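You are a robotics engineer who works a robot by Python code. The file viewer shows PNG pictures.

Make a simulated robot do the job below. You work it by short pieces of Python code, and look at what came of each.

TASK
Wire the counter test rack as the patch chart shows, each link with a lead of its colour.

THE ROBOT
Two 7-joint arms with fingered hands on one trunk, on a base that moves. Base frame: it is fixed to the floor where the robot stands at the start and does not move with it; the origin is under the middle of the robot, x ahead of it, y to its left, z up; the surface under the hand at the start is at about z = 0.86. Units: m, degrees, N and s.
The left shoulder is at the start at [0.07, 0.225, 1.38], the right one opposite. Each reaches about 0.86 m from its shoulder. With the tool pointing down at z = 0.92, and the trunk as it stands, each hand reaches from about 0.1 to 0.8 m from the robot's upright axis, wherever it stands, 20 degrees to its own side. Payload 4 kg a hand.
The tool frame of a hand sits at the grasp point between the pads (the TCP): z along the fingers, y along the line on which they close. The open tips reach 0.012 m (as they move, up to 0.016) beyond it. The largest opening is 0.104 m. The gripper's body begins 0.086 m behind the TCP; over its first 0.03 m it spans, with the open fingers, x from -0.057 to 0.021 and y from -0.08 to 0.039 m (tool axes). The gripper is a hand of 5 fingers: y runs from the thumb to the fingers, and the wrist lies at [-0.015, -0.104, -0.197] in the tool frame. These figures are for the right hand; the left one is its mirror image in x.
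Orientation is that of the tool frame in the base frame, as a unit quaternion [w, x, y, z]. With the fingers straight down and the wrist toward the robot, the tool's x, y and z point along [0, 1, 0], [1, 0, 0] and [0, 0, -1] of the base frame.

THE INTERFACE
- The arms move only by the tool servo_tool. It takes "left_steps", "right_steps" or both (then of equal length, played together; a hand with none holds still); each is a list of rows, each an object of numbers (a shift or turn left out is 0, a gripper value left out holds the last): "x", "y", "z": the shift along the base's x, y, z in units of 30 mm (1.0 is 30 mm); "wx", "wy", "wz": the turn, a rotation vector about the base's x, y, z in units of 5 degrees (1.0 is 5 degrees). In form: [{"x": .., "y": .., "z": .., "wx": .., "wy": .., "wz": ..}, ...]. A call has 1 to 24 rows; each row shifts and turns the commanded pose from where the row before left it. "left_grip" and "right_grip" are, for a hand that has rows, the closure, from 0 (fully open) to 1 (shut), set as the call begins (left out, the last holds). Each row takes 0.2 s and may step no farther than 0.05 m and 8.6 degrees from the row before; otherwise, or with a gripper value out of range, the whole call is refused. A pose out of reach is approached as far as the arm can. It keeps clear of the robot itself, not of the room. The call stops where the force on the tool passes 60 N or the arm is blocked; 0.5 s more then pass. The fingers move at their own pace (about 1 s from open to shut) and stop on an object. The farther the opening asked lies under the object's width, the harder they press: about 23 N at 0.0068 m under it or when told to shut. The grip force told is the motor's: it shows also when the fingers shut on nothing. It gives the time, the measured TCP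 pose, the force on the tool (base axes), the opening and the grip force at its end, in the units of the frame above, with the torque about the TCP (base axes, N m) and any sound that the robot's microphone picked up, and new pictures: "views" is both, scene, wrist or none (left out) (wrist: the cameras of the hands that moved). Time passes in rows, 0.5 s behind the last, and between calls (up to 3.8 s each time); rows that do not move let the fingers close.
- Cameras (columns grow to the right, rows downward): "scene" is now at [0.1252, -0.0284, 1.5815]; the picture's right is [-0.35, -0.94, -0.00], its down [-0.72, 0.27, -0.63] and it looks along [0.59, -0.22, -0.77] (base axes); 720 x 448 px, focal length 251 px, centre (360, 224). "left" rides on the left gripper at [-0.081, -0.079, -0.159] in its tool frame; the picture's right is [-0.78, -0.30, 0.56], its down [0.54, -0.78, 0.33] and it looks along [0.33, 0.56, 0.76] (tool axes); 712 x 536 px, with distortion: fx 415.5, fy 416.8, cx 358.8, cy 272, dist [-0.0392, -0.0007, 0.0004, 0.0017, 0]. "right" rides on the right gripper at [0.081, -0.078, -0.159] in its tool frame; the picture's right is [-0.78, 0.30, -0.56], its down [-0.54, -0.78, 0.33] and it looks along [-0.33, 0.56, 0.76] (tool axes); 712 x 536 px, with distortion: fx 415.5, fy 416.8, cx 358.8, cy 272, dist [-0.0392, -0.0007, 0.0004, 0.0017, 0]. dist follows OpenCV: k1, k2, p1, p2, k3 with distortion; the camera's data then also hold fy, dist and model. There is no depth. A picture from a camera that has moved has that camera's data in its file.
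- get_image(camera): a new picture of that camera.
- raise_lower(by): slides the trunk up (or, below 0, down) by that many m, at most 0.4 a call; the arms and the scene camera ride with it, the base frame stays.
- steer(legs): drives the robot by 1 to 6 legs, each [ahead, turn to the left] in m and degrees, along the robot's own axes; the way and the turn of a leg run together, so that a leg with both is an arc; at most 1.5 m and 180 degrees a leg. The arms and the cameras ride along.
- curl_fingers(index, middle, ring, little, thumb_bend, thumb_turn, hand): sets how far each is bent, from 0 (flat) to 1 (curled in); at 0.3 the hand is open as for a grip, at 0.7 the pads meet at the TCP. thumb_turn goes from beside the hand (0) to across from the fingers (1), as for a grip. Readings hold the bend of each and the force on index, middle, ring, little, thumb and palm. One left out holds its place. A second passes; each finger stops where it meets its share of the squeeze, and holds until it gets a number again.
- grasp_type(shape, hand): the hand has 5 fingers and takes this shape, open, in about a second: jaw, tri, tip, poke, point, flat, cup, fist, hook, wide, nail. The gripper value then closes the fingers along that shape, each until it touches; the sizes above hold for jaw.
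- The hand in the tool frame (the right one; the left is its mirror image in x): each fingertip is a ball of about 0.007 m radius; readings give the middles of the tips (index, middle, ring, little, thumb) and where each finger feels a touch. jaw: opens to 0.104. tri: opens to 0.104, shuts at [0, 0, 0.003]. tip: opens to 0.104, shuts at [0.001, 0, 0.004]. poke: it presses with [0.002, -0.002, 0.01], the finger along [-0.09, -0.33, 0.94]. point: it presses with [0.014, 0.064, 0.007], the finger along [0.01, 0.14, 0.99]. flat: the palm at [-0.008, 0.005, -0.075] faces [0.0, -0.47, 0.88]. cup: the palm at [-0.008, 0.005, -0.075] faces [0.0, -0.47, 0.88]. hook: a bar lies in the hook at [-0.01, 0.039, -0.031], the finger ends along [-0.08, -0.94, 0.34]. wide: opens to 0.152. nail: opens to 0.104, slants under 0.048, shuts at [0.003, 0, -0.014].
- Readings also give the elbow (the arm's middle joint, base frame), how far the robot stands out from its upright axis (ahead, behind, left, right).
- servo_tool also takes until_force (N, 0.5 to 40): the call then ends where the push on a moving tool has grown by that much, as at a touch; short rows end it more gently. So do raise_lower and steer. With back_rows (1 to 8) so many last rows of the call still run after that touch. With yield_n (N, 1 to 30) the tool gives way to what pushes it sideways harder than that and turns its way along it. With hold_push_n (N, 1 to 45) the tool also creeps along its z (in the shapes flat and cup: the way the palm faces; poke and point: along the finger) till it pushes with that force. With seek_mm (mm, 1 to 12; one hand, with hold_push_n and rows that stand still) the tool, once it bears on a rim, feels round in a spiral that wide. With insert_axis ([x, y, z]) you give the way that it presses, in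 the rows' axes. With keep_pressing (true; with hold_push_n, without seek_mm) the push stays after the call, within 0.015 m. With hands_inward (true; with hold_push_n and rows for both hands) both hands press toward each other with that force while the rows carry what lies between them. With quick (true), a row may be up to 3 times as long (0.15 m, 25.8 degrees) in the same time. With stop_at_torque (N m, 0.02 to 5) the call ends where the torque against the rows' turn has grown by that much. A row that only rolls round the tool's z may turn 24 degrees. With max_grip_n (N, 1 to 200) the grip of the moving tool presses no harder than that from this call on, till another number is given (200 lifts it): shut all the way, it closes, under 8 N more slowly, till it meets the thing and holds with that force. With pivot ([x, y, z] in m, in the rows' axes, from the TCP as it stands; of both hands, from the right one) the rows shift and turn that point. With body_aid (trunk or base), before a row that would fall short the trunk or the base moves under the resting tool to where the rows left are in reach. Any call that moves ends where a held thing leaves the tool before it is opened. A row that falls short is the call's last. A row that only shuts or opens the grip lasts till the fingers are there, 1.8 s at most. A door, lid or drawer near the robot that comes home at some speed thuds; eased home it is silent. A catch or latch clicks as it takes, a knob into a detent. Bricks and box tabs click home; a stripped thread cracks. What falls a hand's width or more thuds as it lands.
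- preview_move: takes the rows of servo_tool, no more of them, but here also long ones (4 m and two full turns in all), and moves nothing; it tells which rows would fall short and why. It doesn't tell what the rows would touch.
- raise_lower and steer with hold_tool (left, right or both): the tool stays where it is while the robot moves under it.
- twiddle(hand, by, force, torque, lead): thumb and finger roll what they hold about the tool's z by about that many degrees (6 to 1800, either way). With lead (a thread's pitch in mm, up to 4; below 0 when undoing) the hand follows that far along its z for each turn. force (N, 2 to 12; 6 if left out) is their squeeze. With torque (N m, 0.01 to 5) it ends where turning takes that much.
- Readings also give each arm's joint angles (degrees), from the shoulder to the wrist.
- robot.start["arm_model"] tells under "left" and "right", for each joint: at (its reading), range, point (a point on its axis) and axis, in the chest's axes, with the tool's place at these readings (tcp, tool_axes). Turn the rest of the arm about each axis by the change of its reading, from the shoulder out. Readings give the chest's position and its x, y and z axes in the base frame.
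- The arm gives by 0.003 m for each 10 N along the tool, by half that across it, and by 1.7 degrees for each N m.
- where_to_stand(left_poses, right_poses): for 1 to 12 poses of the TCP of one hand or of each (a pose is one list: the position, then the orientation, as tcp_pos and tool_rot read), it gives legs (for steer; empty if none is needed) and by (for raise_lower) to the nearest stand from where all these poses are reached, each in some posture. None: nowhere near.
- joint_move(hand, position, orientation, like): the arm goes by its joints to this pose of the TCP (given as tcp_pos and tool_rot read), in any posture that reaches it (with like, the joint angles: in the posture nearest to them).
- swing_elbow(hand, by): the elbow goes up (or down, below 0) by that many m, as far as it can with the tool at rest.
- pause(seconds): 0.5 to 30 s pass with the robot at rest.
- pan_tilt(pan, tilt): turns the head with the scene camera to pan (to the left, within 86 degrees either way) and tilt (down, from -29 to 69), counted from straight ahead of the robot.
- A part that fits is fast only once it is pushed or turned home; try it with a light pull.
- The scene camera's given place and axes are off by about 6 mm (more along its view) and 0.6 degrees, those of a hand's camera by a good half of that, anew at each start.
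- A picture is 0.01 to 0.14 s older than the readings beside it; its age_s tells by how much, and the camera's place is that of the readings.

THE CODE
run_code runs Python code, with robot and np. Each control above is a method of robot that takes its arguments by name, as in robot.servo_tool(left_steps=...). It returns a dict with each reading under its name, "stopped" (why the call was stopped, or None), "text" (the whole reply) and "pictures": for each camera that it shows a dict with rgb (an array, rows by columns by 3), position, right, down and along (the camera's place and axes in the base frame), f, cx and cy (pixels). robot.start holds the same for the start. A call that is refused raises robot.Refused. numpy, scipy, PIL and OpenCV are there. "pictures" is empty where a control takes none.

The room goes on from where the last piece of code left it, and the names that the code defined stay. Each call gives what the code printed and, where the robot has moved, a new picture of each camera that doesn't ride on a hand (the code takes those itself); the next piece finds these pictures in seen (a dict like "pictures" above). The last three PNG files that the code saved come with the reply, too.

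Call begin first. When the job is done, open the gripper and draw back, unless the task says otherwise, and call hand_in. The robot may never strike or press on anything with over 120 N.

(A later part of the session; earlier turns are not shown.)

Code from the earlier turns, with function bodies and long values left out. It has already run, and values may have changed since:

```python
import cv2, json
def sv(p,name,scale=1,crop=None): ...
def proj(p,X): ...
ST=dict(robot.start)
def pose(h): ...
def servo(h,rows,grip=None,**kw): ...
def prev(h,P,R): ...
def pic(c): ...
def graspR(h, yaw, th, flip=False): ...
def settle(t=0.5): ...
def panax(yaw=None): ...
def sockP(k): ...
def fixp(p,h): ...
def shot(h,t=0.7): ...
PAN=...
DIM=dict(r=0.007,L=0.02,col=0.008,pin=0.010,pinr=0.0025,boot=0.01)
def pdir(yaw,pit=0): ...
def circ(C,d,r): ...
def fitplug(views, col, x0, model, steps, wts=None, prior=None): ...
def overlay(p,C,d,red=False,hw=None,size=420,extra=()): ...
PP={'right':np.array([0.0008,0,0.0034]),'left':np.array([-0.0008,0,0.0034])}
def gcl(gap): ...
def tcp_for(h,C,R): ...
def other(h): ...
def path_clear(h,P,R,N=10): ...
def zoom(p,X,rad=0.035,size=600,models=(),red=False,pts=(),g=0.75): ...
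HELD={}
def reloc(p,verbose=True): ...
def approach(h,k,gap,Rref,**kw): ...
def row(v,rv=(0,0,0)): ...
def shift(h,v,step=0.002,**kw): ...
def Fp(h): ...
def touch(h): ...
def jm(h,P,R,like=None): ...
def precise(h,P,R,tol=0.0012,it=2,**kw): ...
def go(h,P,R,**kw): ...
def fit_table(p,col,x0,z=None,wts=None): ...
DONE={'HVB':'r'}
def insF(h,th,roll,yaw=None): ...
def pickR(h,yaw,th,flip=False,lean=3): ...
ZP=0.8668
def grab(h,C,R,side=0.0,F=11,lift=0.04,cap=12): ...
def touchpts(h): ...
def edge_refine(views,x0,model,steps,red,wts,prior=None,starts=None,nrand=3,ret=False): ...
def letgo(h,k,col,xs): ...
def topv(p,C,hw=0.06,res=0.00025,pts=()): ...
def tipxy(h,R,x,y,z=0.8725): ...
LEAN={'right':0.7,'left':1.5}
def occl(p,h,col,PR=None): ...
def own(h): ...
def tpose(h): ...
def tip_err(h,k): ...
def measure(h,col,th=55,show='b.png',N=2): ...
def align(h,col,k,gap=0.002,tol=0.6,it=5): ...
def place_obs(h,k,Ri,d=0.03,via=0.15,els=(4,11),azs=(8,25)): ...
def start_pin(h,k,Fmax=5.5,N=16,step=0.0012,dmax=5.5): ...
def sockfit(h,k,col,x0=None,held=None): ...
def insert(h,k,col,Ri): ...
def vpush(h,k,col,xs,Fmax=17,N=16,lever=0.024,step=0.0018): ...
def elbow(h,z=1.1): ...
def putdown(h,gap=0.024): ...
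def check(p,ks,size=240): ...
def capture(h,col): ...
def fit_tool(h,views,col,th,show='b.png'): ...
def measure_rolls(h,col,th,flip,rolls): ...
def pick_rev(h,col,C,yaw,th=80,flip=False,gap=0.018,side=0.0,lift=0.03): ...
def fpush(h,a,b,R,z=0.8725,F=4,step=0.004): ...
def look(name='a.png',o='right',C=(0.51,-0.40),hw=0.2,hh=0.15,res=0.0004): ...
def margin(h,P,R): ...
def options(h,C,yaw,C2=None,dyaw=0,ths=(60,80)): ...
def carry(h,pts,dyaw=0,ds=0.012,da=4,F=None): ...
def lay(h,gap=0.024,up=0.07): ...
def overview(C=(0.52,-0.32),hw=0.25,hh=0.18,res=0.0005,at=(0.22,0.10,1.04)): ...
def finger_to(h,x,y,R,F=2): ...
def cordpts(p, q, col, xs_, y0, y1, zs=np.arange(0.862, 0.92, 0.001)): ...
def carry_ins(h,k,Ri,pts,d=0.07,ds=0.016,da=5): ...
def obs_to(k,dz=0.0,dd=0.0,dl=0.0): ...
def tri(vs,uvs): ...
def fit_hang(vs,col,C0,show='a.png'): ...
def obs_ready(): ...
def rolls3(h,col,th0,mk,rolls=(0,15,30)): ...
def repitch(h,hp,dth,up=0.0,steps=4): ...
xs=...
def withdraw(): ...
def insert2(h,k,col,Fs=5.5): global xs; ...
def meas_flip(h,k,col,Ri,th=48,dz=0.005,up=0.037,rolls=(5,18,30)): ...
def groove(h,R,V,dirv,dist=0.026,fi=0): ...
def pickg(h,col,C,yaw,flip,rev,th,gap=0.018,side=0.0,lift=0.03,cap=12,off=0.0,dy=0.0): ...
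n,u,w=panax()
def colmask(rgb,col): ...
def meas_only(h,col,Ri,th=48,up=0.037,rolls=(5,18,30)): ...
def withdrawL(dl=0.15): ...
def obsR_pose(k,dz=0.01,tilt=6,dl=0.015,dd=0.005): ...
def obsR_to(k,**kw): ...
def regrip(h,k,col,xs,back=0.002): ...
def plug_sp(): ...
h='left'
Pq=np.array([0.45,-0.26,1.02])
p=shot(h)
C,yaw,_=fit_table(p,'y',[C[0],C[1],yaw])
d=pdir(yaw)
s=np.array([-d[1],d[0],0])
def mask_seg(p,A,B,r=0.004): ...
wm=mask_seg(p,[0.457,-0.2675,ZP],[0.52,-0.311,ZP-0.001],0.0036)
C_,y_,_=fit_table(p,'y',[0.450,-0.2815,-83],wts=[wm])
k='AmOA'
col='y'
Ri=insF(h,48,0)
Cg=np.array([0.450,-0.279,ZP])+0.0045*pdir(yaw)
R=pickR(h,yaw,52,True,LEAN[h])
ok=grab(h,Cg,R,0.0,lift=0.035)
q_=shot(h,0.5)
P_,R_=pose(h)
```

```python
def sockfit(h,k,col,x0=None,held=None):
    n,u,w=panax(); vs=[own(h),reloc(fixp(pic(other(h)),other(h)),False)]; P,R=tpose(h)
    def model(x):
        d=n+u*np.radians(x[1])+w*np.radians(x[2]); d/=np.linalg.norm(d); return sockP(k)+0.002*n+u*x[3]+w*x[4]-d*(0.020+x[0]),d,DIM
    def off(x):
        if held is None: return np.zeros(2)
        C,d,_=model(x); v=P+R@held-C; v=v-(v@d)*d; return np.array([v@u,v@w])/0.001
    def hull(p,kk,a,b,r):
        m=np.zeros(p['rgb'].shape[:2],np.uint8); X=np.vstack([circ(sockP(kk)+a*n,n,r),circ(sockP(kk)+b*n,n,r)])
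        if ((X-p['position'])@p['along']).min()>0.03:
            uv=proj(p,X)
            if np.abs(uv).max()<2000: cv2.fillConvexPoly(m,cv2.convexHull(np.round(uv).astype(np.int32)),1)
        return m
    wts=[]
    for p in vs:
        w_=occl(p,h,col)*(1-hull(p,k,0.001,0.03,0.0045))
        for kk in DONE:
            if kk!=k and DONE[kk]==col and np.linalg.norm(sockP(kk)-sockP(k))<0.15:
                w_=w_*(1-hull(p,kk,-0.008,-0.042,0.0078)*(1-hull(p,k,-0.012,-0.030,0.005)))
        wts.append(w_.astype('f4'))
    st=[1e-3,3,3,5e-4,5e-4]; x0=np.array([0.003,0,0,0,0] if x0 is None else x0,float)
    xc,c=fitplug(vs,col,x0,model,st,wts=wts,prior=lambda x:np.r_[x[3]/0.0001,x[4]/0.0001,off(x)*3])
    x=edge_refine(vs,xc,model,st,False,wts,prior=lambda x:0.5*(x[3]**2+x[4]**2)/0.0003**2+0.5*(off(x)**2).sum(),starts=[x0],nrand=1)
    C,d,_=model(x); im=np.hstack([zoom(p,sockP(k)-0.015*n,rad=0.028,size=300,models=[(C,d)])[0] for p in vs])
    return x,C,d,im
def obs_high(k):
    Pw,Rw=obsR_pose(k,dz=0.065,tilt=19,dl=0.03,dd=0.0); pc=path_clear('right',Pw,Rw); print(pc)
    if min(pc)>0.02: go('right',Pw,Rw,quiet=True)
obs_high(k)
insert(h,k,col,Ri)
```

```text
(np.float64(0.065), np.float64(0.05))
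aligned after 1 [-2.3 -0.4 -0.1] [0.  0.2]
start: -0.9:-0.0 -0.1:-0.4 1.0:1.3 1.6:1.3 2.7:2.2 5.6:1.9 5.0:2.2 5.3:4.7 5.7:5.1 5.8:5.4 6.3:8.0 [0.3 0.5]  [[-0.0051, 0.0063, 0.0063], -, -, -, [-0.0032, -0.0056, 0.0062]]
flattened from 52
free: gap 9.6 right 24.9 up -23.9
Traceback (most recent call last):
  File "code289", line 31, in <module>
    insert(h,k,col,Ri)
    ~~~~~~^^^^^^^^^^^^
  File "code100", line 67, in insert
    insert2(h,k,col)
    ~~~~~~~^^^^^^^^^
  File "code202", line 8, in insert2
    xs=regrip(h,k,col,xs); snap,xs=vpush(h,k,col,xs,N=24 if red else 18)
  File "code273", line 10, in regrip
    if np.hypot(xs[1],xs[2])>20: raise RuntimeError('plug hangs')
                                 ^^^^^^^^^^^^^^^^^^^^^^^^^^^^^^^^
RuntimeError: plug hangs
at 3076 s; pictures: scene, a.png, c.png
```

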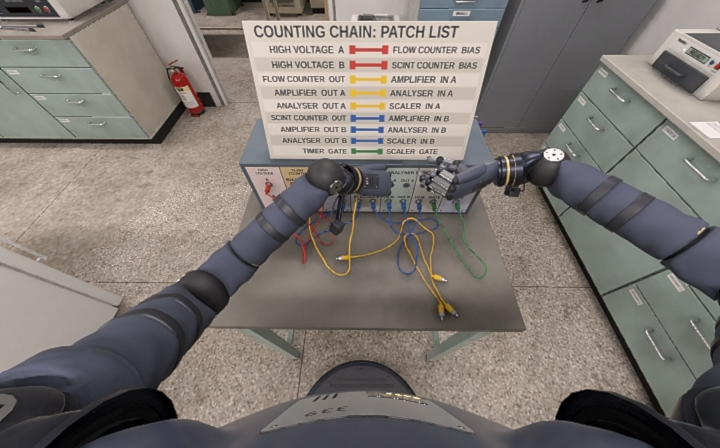

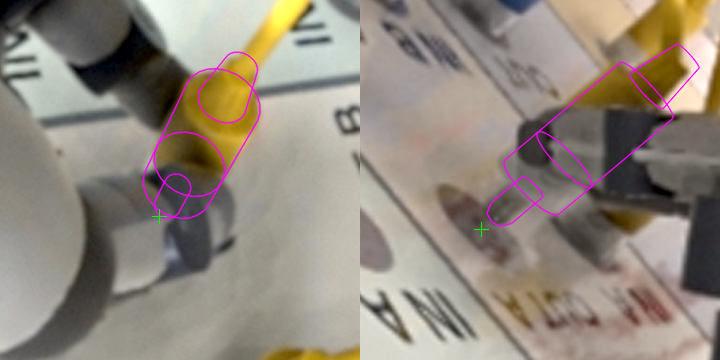

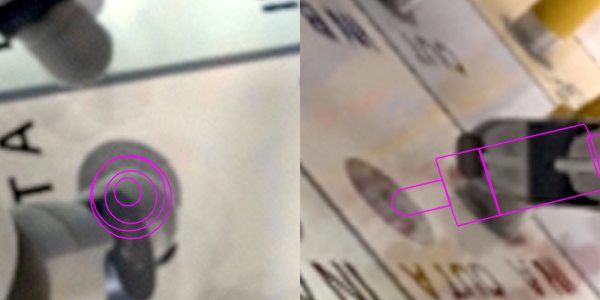

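```python
P,R=pose('right'); go('right',P+0.12*u-0.06*n+[0,0,0.02],R,quiet=True); P,R=pose('right'); go('right',P+0.10*u-0.03*n,R,quiet=True)
P,R=pose('left'); go('left',P-0.06*n+[0,0,0.04],R,quiet=True)
go('left',[0.50,-0.19,1.02],graspR('left',0,70,True),quiet=True); print(ST['left_joint angles'])
p=look('a.png','left',C=(0.54,-0.26),hw=0.2,hh=0.15,res=0.0004); sv(p['rgb'],'b.png')
```

```text
[23.2, 25.5, -39.1, 127.2, 41.7, -82.0, -31.1]
at 3083 s; pictures: scene, a.png, b.png
```

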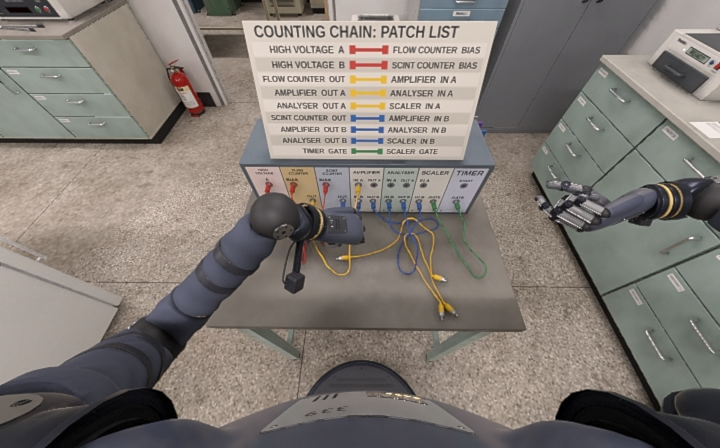

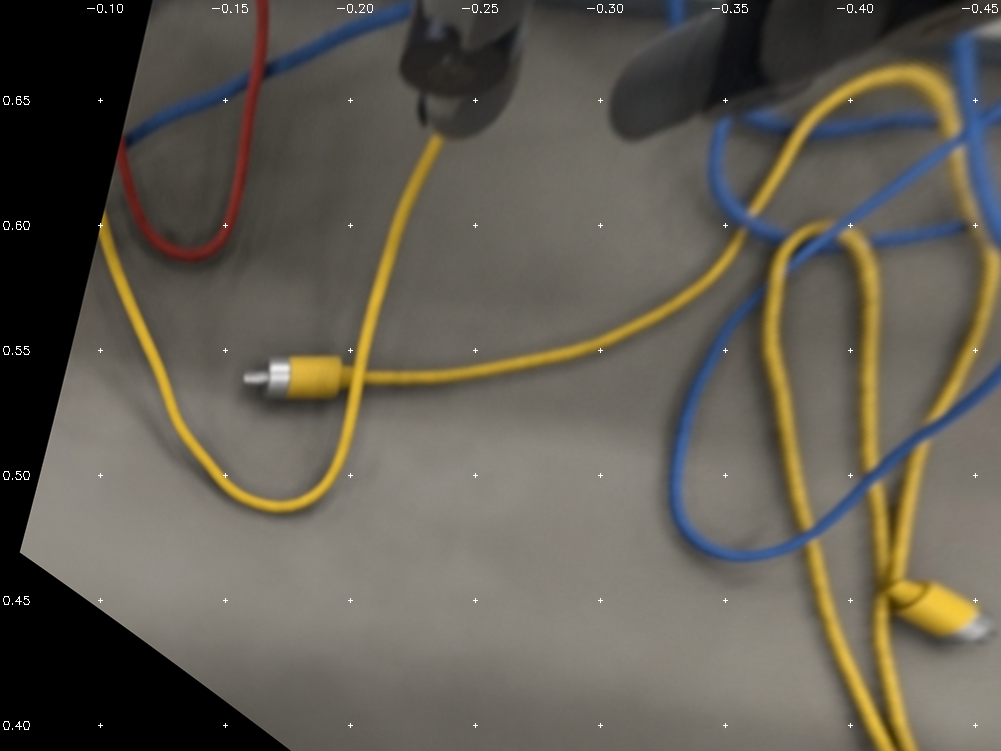

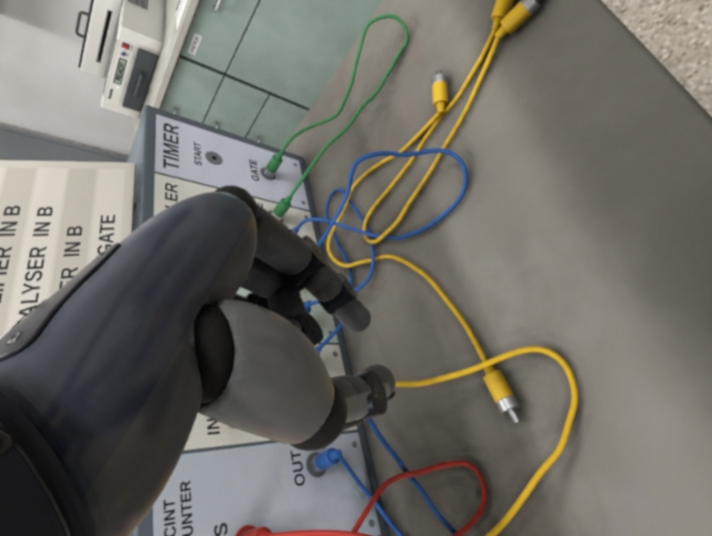

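```python
h='left'; R=pickR(h,-5,60,True,LEAN[h])
finger_to(h,0.566,-0.272,R)
shift(h,[0,0,0.001],0.001); r=shift(h,[-0.05,-0.008,0],0.004,until_force=4); r=shift(h,[-0.022,-0.022,0],0.004,until_force=4); settle(); print(pose(h)[0],ST[h+'_mean force'])
q_=shot(h,0.5); sv(q_['rgb'],'b.png')
shift(h,[0.004,0,0.004],0.003); shift(h,[0,0,0.06],0.01)
go('left',[0.49,-0.21,1.0],graspR('left',5,68,True),grip=gcl(0.018),max_grip_n=200,quiet=True); print(ST['left_joint angles'])
p=look('a.png','left',C=(0.54,-0.26),hw=0.16,hh=0.12,res=0.0004)
```

```text
STOP: stopped in row 10 (left hand): the force on the tool changed by as much as was asked; the commanded pose now lies on the row's line, as far along as the tool got
finger [ 0.5645 -0.2727  0.8726] [-0.41, 0.15, 0.53]
[ 0.4948 -0.303   0.8728] [-0.01, 0.23, 0.37]
[18.0, 20.7, -42.0, 127.8, 28.1, -81.5, -28.2]
at 3101 s; pictures: scene, b.png, a.png
```

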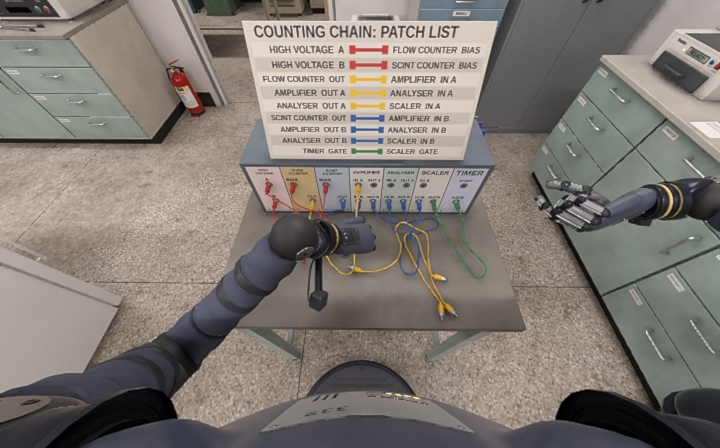

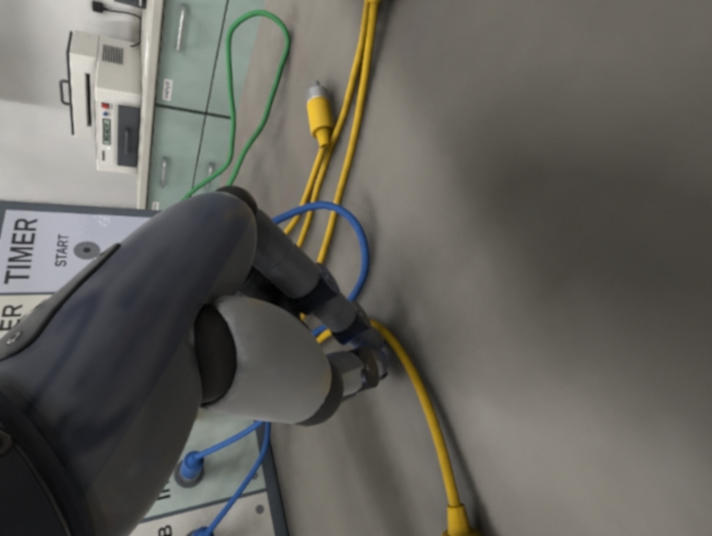

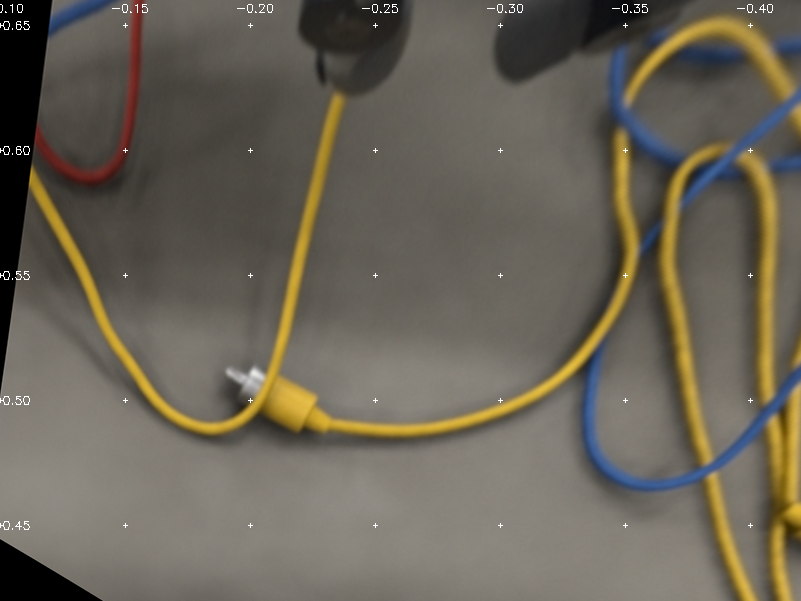

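```python
R=pickR(h,-8,68,True,LEAN[h]); P=tipxy(h,R,0.535,-0.248,0.8675)
go(h,P+[0,0,0.07],R,grip=1.0,max_grip_n=5,quiet=True); precise(h,P+[0,0,0.008],R); print(pose(h)[0])
r=shift(h,[-0.003,0.08,0],0.004,until_force=4); settle(); print(pose(h)[0],ST[h+'_mean force'])
shift(h,[0,-0.02,0.006],0.004); shift(h,[0,-0.03,0.05],0.01)
go('left',[0.49,-0.20,1.0],graspR('left',15,68,True),grip=gcl(0.018),max_grip_n=200,quiet=True); print(ST['left_joint angles'])
p=look('a.png','left',C=(0.54,-0.23),hw=0.16,hh=0.12,res=0.0004)
```

```text
[ 0.5342 -0.2481  0.8801]
[ 0.5308 -0.1672  0.8773] [0.33, -0.21, -0.1]
[16.0, 18.8, -41.9, 129.6, 19.4, -84.8, -20.2]
at 3115 s; pictures: scene, a.png
```

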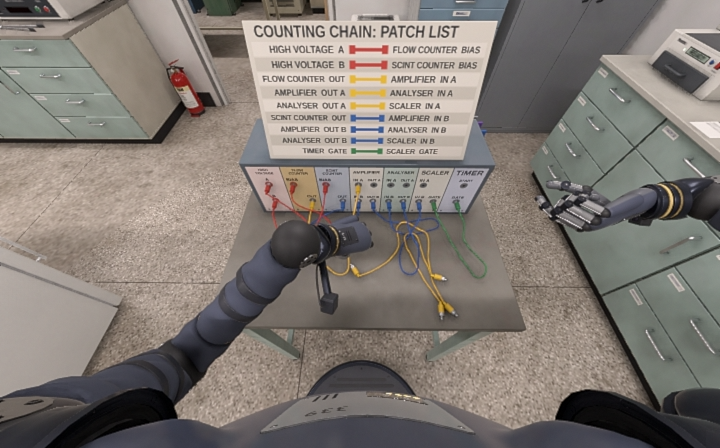

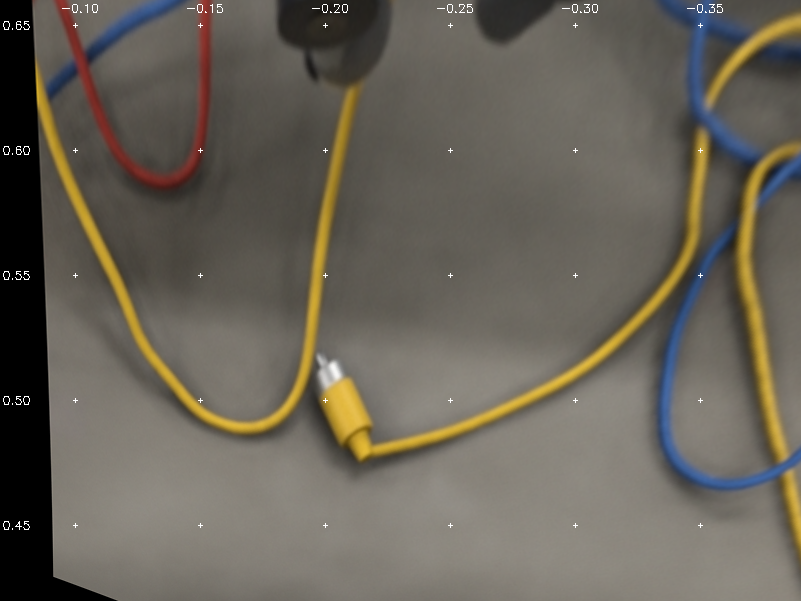

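```python
k='AmOA'; col='y'; Ri=insF(h,48,0)
Pw,Rw=obsR_pose(k,dz=0.065,tilt=19,dl=0.13,dd=0.03); print(path_clear('right',Pw,Rw)); go('right',Pw,Rw,quiet=True)
C,yaw,_=fit_table(p,'y',[0.497,-0.208,25]); print(C,yaw)
pickg(h,col,C,yaw,True,0,49,gap=0.017,lift=0.022,off=-0.001)
carry_ins(h,k,Ri,[[0.495,-0.245,0.92],[0.545,-0.265,0.98]],d=0.08,ds=0.018)
obs_high(k)
vs=meas_only(h,col,Ri,up=0.008)
```

```text
(np.float64(0.095), np.float64(0.216))
[ 0.4926 -0.2082  0.8668] 26.931697374078016
clear (np.float64(0.05), np.float64(0.219))
plug [ 0.4911 -0.2091  0.8668] 24.250512451622726
STOP: stopped in row 6 (left hand): the force on the tool changed by as much as was asked; the commanded pose now lies on the row's line, as far along as the tool got
down: off [ 0.7 -0.8  2.1] [0.11, 0.29, 1.16]  [[-0.0029, 0.0165, 0.012], -, -, -, -]
press [0.95, 1.74, 10.58] [ 0.4899 -0.2119  0.8717]  [[-0.0026, 0.0174, 0.012], -, -, -, -]
closed 0.0103 4.6  [[-0.0015, 0.0129, 0.0102], -, -, -, [-0.0011, -0.0061, 0.0042]]
left P [ 0.4888 -0.2108  0.8873] gap 0.0059 grip 4.6 F [-0.03, 0.02, -0.07] T [0.0, -0.01, -0.01] ff [5.3, 0.1, 0.0, 0.0, 5.3, 0.0] tips [-0.0008, 0.0107, 0.0053] [0.0, -0.0126, 0.0032] ['left_touch: [[-0.0014, 0.0045, 0.0056], -, -, -, [-0.0011, -0.007, 0.0038]]']
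carried [ 0.613 -0.276  1.005] [-0.2, -0.4, -0.3]  [[-0.0014, 0.0057, 0.0056], -, -, -, [-0.0003, -0.0066, 0.004]] [38.5, 22.1, -57.5, 105.8, 31.6, -54.4, -39.8]
(np.float64(0.065), np.float64(0.063))
held: C [-0.2 -0.2  8.3] e 3.0 theta -44.2 side -2.8 tip [19.3 -1.6 28.3]
 [[-0.001, 0.0067, 0.0052], -, -, -, [-0.0011, -0.0065, 0.0043]]
at 3146 s; pictures: scene, c.png, b.png
```

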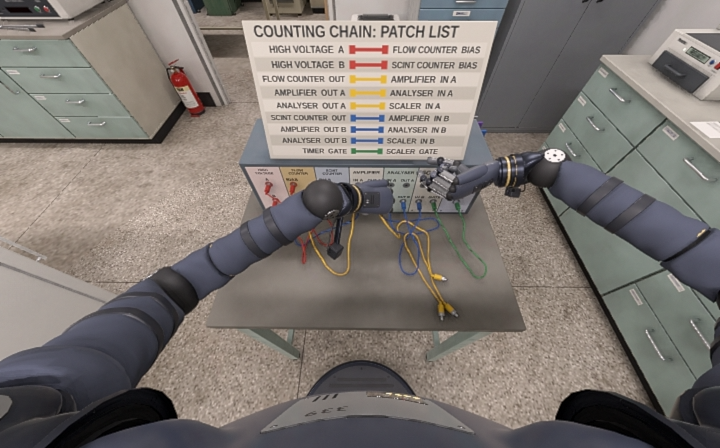

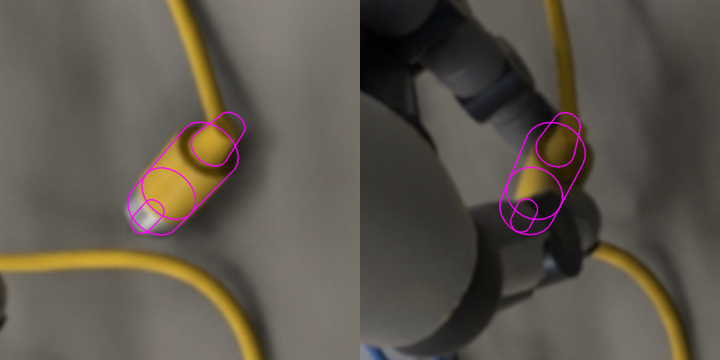

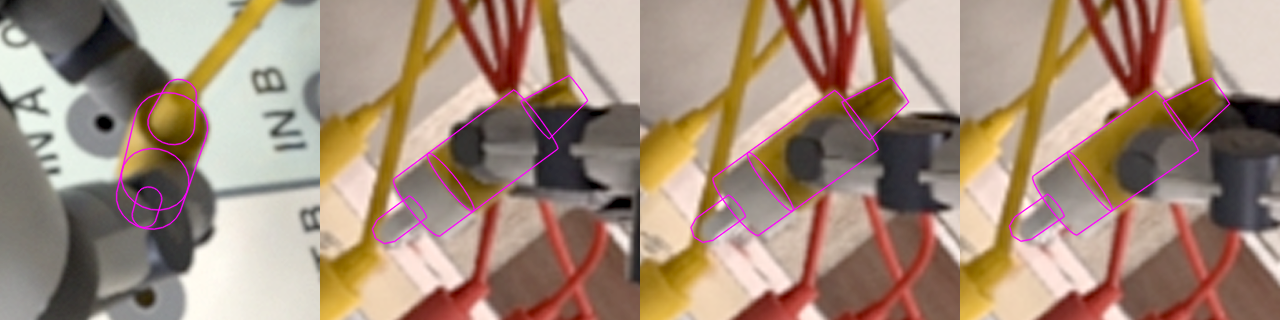

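```python
def start_only(h,k,col,Ri,Fs=5.5):
    global xs
    approach(h,k,0.005,Ri,ds=0.01,quiet=True)
    if align(h,col,k)>1.0: raise RuntimeError('not aligned')
    if not start_pin(h,k,Fs,20,0.0012,9): raise RuntimeError('lost')
    xs=[max(0.005,0.010-tip_err(h,k)[0][0]/1000+0.0008),0,0,0,0]
    a=own(h); b=reloc(fixp(pic(other(h)),other(h)),False); P,R=tpose(h); T=P+R@HELD[h]['tip']
    sv(np.hstack([zoom(p,T-n*0.016,rad=0.03,size=450,models=ms,pts=[sockP(k)])[0] for p,ms in ((a,[(P+R@HELD[h]['C'],R@HELD[h]['d'])]),(b,[(P+R@HELD[h]['C'],R@HELD[h]['d'])]),(b,[]))]),'c.png')
def finish(h,k,col):
    global xs
    xs=regrip(h,k,col,xs); snap,xs=vpush(h,k,col,xs,N=18)
    if not snap: raise RuntimeError('no snap')
    xs=letgo(h,k,col,xs); DONE[k]=col
start_only(h,k,col,Ri)
```

```text
aligned after 0 [-4.6  0.4 -0.2] [-0.  -0.2]
start: -3.4:0.1 -2.5:-0.0 -0.1:0.0 0.5:0.1 2.2:0.4 1.8:1.6 3.5:2.0 5.1:2.7 5.2:3.4 5.3:4.8 6.7:5.2 6.8:6.6 [-0.2  0.2]  [[-0.0022, 0.007, 0.0056], -, -, -, [-0.0023, -0.006, 0.0042]]
at 3160 s; pictures: scene, a.png, c.png
```

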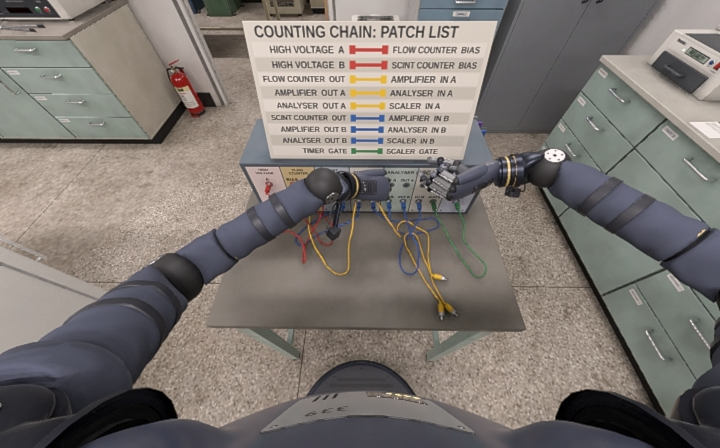

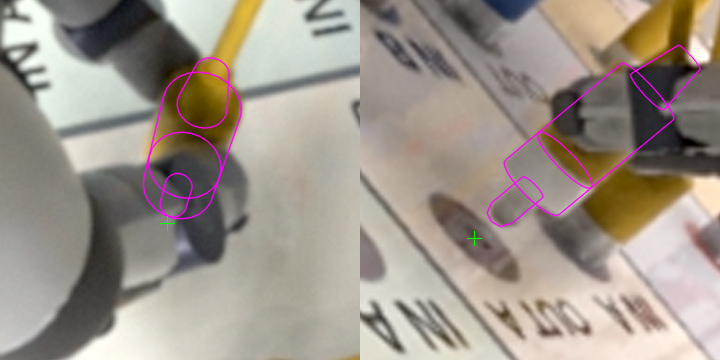

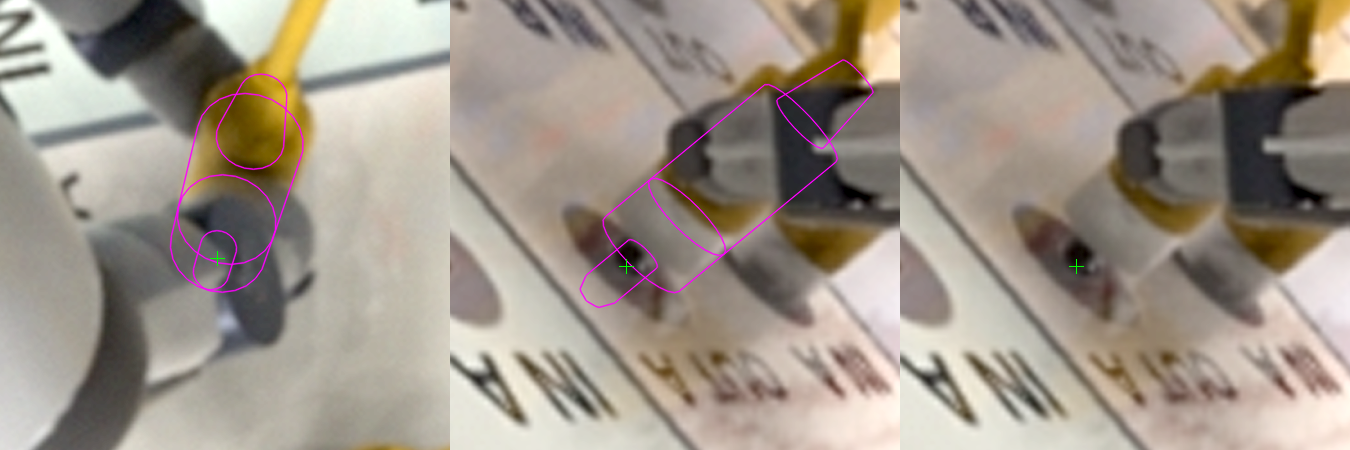

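```python
xs=[0.006,0,3,0,0]; finish(h,k,col)
```

```text
free: gap 5.9 right 0.6 up 3.1
regripped [ 0.7 -0.3  0.4] 22.9  [[-0.0019, 0.007, 0.0039], -, -, -, [-0.0009, -0.0068, 0.0036]]
push: 6.2(-0.5,3.3)-0.7N 6.0(-0.5,2.0)-0.0N 6.1(-1.5,0.4)2.3N 5.9(-0.5,-0.4)5.3N 5.9(-0.5,-1.0)6.9N 5.5(-0.6,0.2)8.6N 5.0(-1.9,0.4)10.7N 7.1(-1.0,-1.1)12.0N heard: snap 3.5(0.6,-1.0)10.1N 3.2(1.0,-1.2)11.9N 0.7(-0.6,0.2)14.8N
AmOA final gap 1.5 right 0.6 up 1.9
at 3194 s; pictures: scene, c.png, b.png
```

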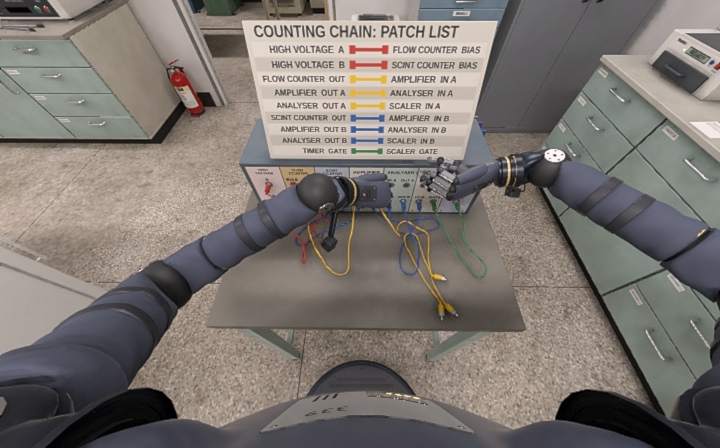

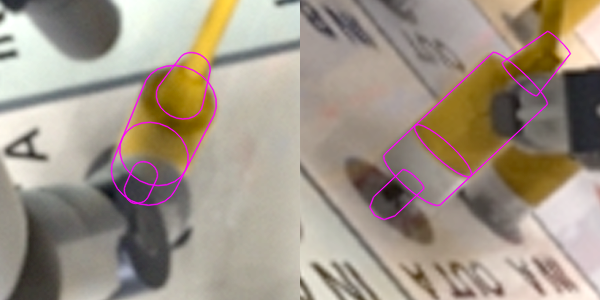

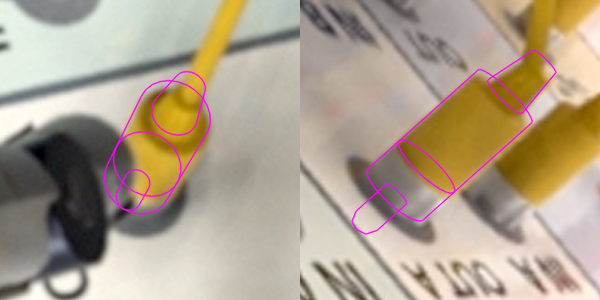

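```python
def back_off():
    P,R=pose('right'); go('right',P+0.12*u-0.06*n+[0,0,0.02],R,quiet=True); P,R=pose('right')
    l=(P-PAN['O'])@u
    if l<0.26: go('right',P+(0.26-l)*u-0.03*n,R,quiet=True)
    P,R=pose('left'); go('left',P-0.06*n+[0,0,0.04],R,quiet=True)
back_off()
R=graspR('left',-15,70,True); Pq=np.array([0.47,-0.36,1.02]); print(path_clear('left',Pq,R)); go('left',Pq,R,quiet=True); print(ST['left_joint angles'])
p=look('a.png','left',C=(0.51,-0.41),hw=0.16,hh=0.18,res=0.0004); sv(p['rgb'],'b.png',1.3)
```

```text
(np.float64(0.111), np.float64(0.15))
[41.5, 7.6, -62.0, 107.9, 42.3, -75.0, -28.4]
at 3199 s; pictures: scene, a.png, b.png
```

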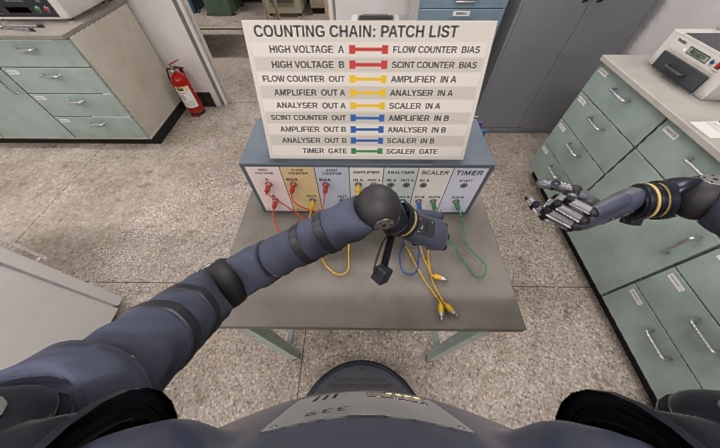

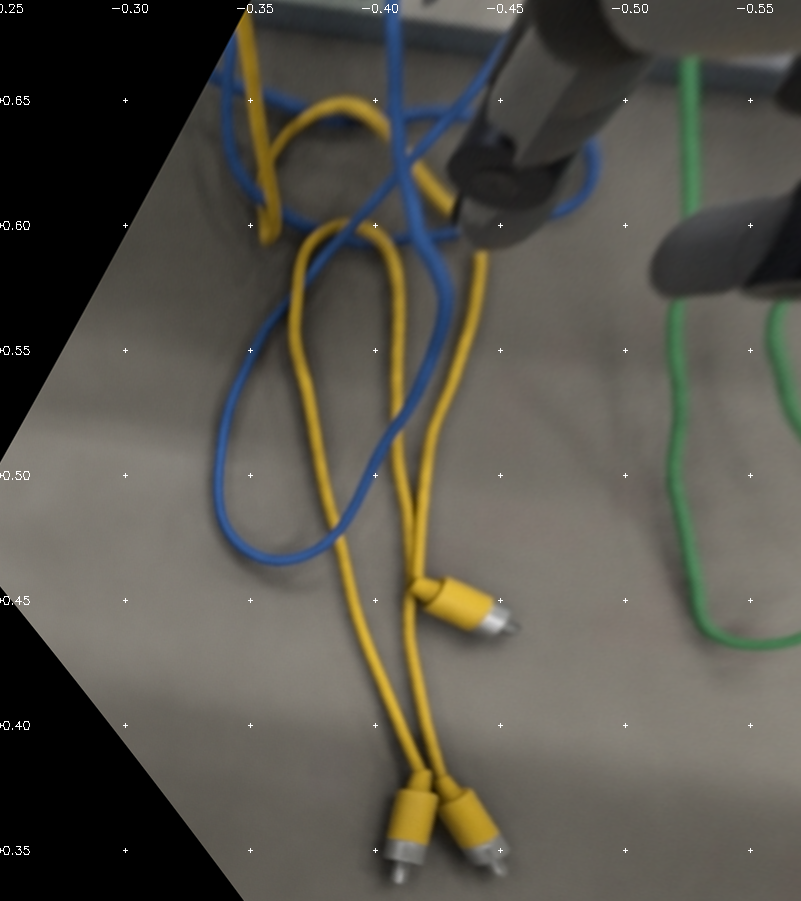

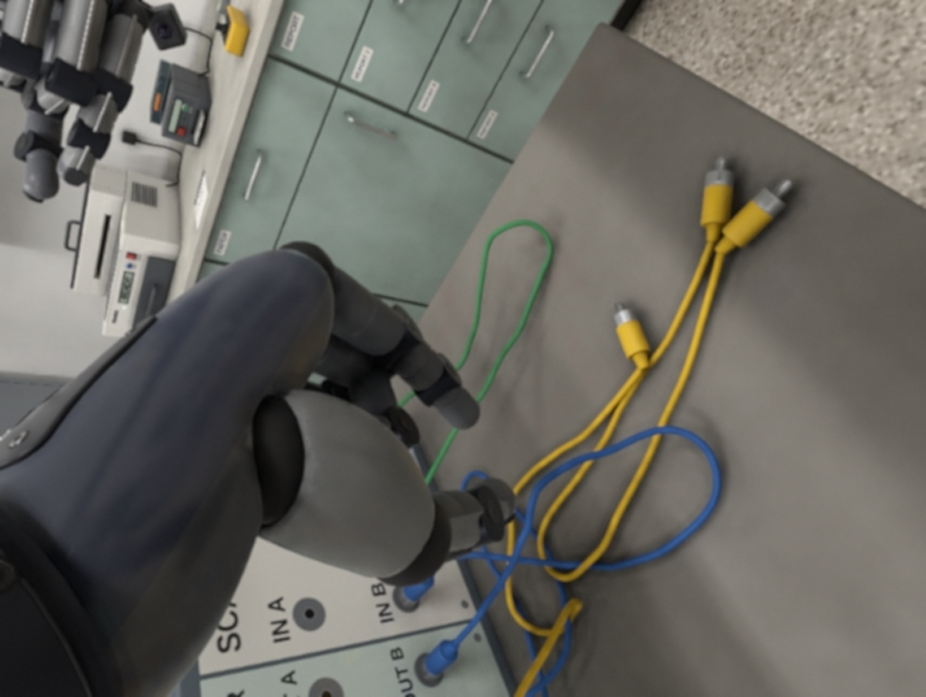

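```python
h='left'; C,yaw,_=fit_table(p,'y',[0.449,-0.434,-117]); print(C,yaw)
R=pickR(h,-10,58,True,LEAN[h]); print(prev(h,tipxy(h,R,0.418,-0.458,0.8675),R).split('\n')[0],prev(h,tipxy(h,R,0.46,-0.46,0.8675),R).split('\n')[0])
finger_to(h,0.416,-0.457,R)
shift(h,[0,0,0.0015],0.001); r=shift(h,[0.040,-0.002,0],0.003,until_force=4); settle(); print(pose(h)[0],ST[h+'_mean force'])
shift(h,[-0.006,0,0.003],0.003); shift(h,[0,0,0.05],0.01)
go('left',[0.45,-0.41,0.97],graspR('left',-40,62,True),grip=gcl(0.018),max_grip_n=200,quiet=True); print(ST['left_joint angles'])
p=look('a.png','left',C=(0.47,-0.43),hw=0.1,hh=0.1,res=0.0003)
```

```text
[ 0.4513 -0.4251  0.8668] -117.4197262607092
every row is in reach every row is in reach
STOP: stopped in row 9 (left hand): the force on the tool changed by as much as was asked; the commanded pose now lies on the row's line, as far along as the tool got
finger [ 0.4152 -0.459   0.8734] [-0.37, 0.33, 0.93]
[ 0.4559 -0.459   0.8741] [-0.23, 0.02, 0.28]
[60.9, 8.5, -89.8, 96.0, 64.4, -43.6, -46.6]
at 3214 s; pictures: scene, a.png
```

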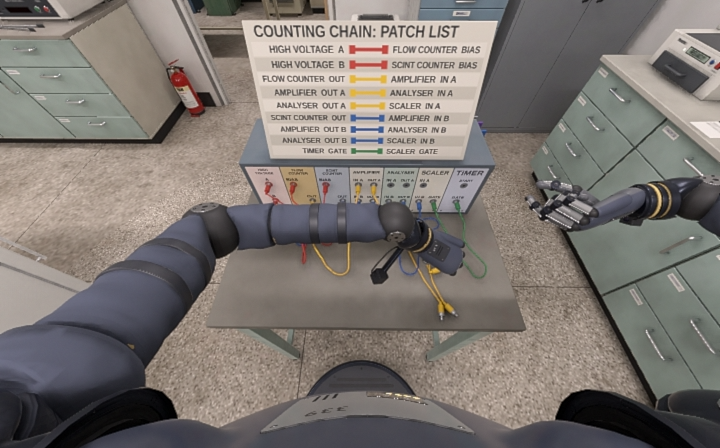

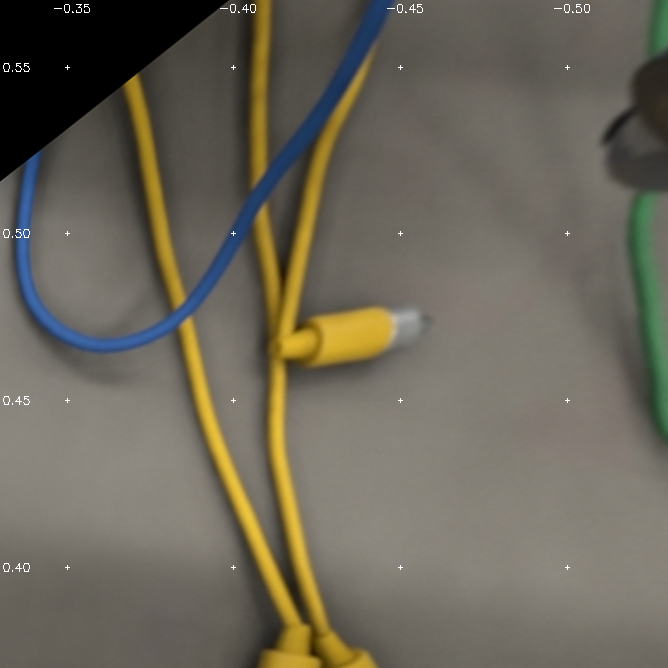

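```python
k='AnIA'; col='y'; Ri=insF(h,48,0)
C,yaw,_=fit_table(p,'y',[0.469,-0.433,-80]); print(C,yaw)
R=pickR(h,yaw,50,True,LEAN[h]); print(prev(h,tcp_for(h,C,R),R).split('\n')[0],margin(h,tcp_for(h,C,R),R))
pickg(h,col,C,yaw,True,0,50,gap=0.017,lift=0.035,off=0.0)
print(ST['left_joint angles'])
carry_ins(h,k,Ri,[[0.50,-0.42,0.95],[0.555,-0.365,0.995]],d=0.08,ds=0.018)
obs_high(k)
vs=meas_only(h,col,Ri,up=0.012)
```

```text
[ 0.4672 -0.4271  0.8668] -76.94407087104614
every row is in reach 21.286827464312342
clear (np.float64(0.05), np.float64(0.133))
plug [ 0.4661 -0.4265  0.8668] -82.85852865244017
STOP: stopped in row 7 (left hand): the force on the tool changed by as much as was asked; the commanded pose now lies on the row's line, as far along as the tool got
down: off [0.1 0.1 2.6] [0.42, -0.46, 1.26]  [[-0.0031, 0.0169, 0.0127], -, -, -, -]
press [-0.49, 1.29, 10.13] [ 0.4655 -0.4253  0.8722]  [[-0.0024, 0.0171, 0.0129], -, -, -, -]
closed 0.0058 5.7  [[-0.0024, 0.0125, 0.0092], -, -, -, [0.0002, -0.0065, 0.004]]
left P [ 0.4642 -0.4255  0.9003] gap 0.005 grip 5.6 F [0.01, -0.08, -0.02] T [0.0, 0.03, 0.01] ff [6.2, 0.0, 0.1, 0.0, 6.3, 0.1] tips [-0.001, 0.0103, 0.005] [-0.0005, -0.0132, 0.0025] ['left_touch: [[-0.0015, 0.0057, 0.0049], -, -, -, [-0.0012, -0.0081, 0.0034]]']
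[53.5, -0.5, -82.6, 62.8, 104.7, -60.5, -134.5]
left at [ 0.6074 -0.3252  1.0078] err 4.3mm 0.4deg F [0.0, 0.7, -0.8] q [49.3, 18.1, -70.5, 100.9, 28.1, -51.8, -25.9]
carried [ 0.607 -0.325  1.008] [0.0, 0.7, -0.8]  [[-0.0021, 0.0055, 0.0053], -, -, -, [-0.0013, -0.0075, 0.0038]] [49.3, 18.1, -70.5, 100.9, 28.1, -51.8, -25.9]
(np.float64(0.065), np.float64(0.059))
held: C [-0.9 -0.7  8.6] e 3.8 theta -46.6 side -1.4 tip [19.5 -1.4 27.8]
 [[-0.0014, 0.0069, 0.0051], -, -, -, [0.0001, -0.0078, 0.0039]]
at 3247 s; pictures: scene, c.png, b.png
```

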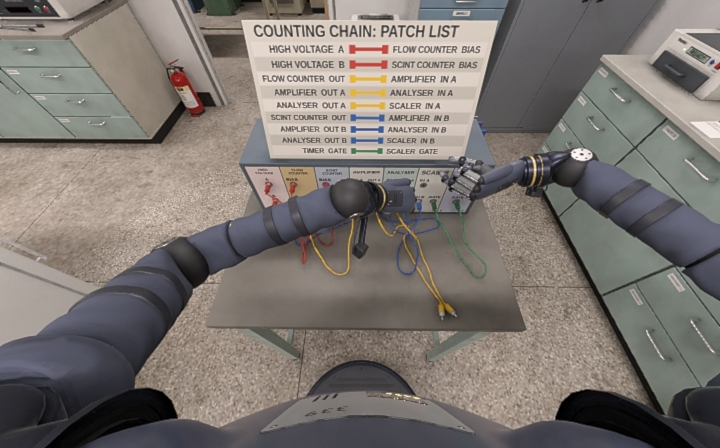

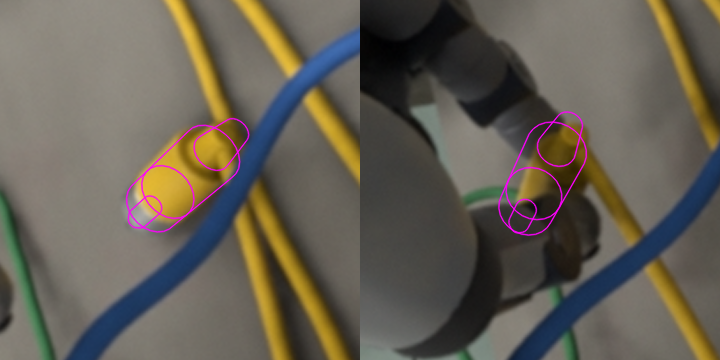

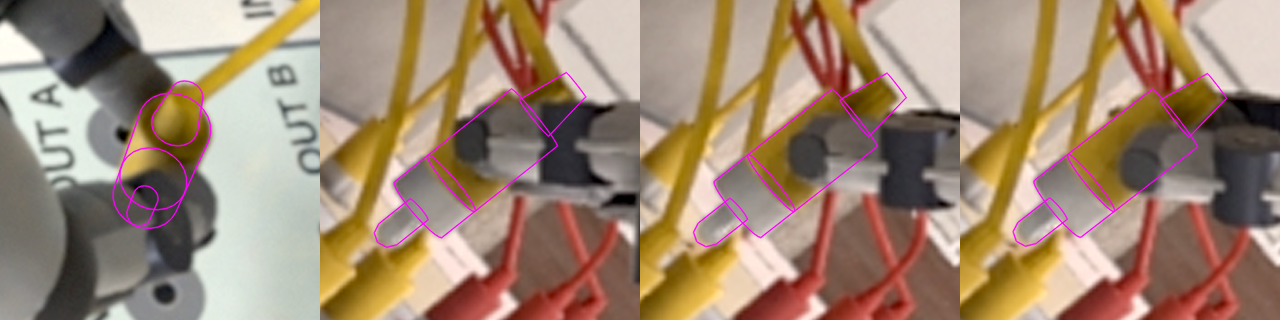

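```python
start_only(h,k,col,Ri)
```

```text
aligned after 0 [-4.2  0.   0.5] [0.4 0.1]
start: -3.4:-0.1 -1.8:-0.0 -0.7:-0.1 -2.3:0.1 2.1:1.2 1.9:1.8 3.0:2.5 4.1:3.4 4.0:3.9 2.7:4.6 5.1:5.5 6.8:5.1 7.4:5.0 8.2:6.6 [0.4 1.2]  [[-0.0031, 0.0051, 0.0068], -, -, -, [-0.0039, -0.0058, 0.0062]]
at 3264 s; pictures: scene, a.png, c.png
```

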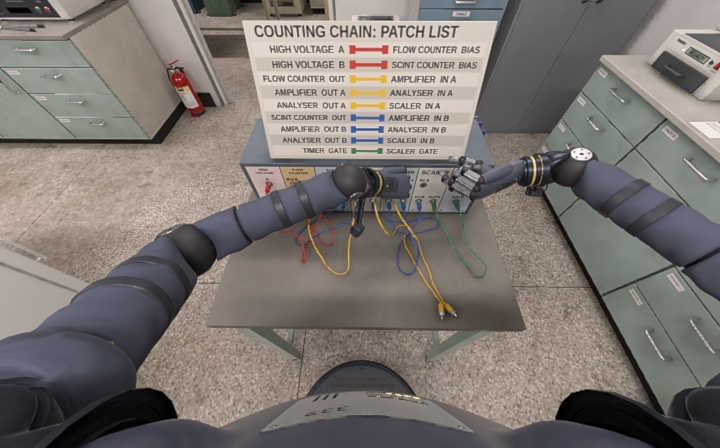

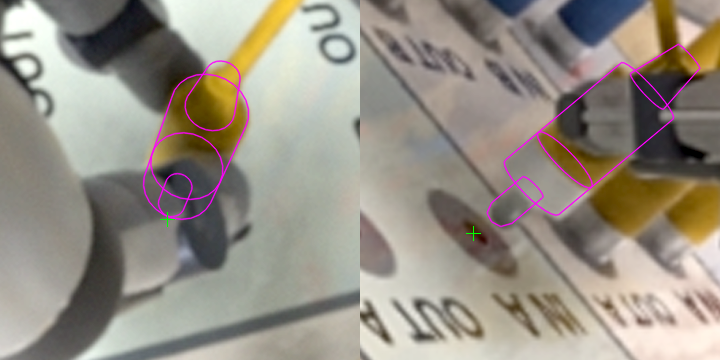

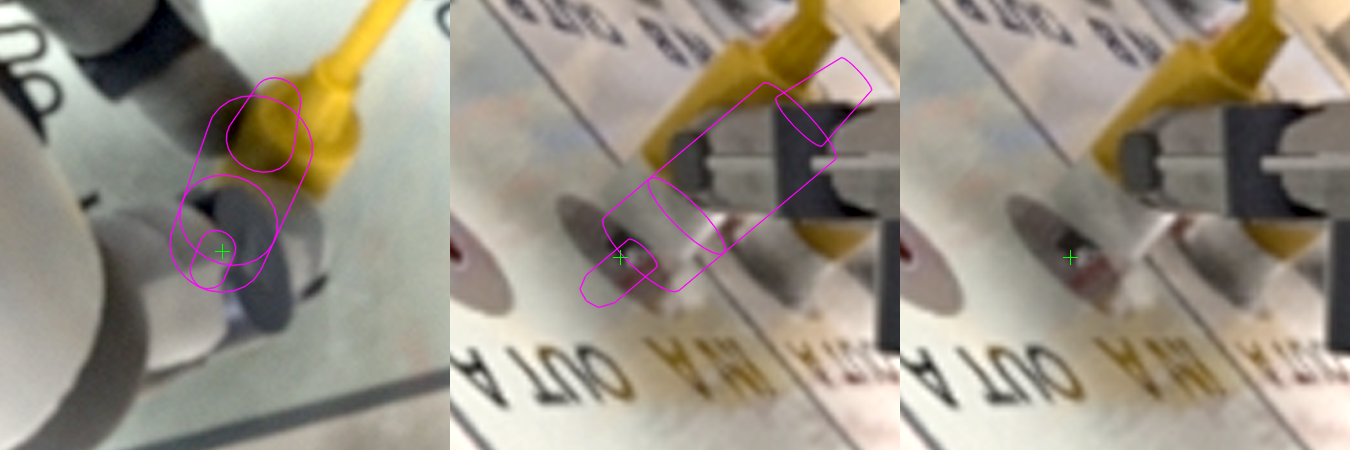

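```python
def straighten(h,k,col,xs,it=4):
    ims=[]
    for i in range(it):
        xs,Cs,ds_,im=sockfit(h,k,col,xs); F=Fp(h); print('gap %.1f right %.1f up %.1f'%(xs[0]*1e3,xs[1],xs[2]),F,touch(h)); ims.append(im)
        if touchpts(h) is None or (np.hypot(xs[1],xs[2])<4 and F[0]<-4.5) or i==it-1: break
        v=0.9*0.023*(u*np.radians(xs[1])+w*np.radians(xs[2]))
        if np.linalg.norm(v)>0.0035: v*=0.0035/np.linalg.norm(v)
        servo(h,[row(v+n*np.clip((6+F[0])/2500,0,0.0012))]+[{}]*3)
    sv(np.vstack([ims[0],ims[-1]]),'c.png'); return xs
xs=straighten(h,k,col,[0.007,0,10,0,0])
```

```text
gap 6.0 right -1.0 up 8.5 [-6.6 -0.   2.3]  [[-0.0031, 0.0051, 0.0068], -, -, -, [-0.0039, -0.0058, 0.0062]]
gap 5.4 right -0.4 up 8.1 [-3.3  0.3  2.3]  [[-0.0026, 0.0033, 0.0067], -, -, -, [-0.0027, -0.0049, 0.0065]]
gap 5.4 right 1.4 up 8.1 [-1.4  1.5  2. ] None
at 3267 s; pictures: scene, c.png
```

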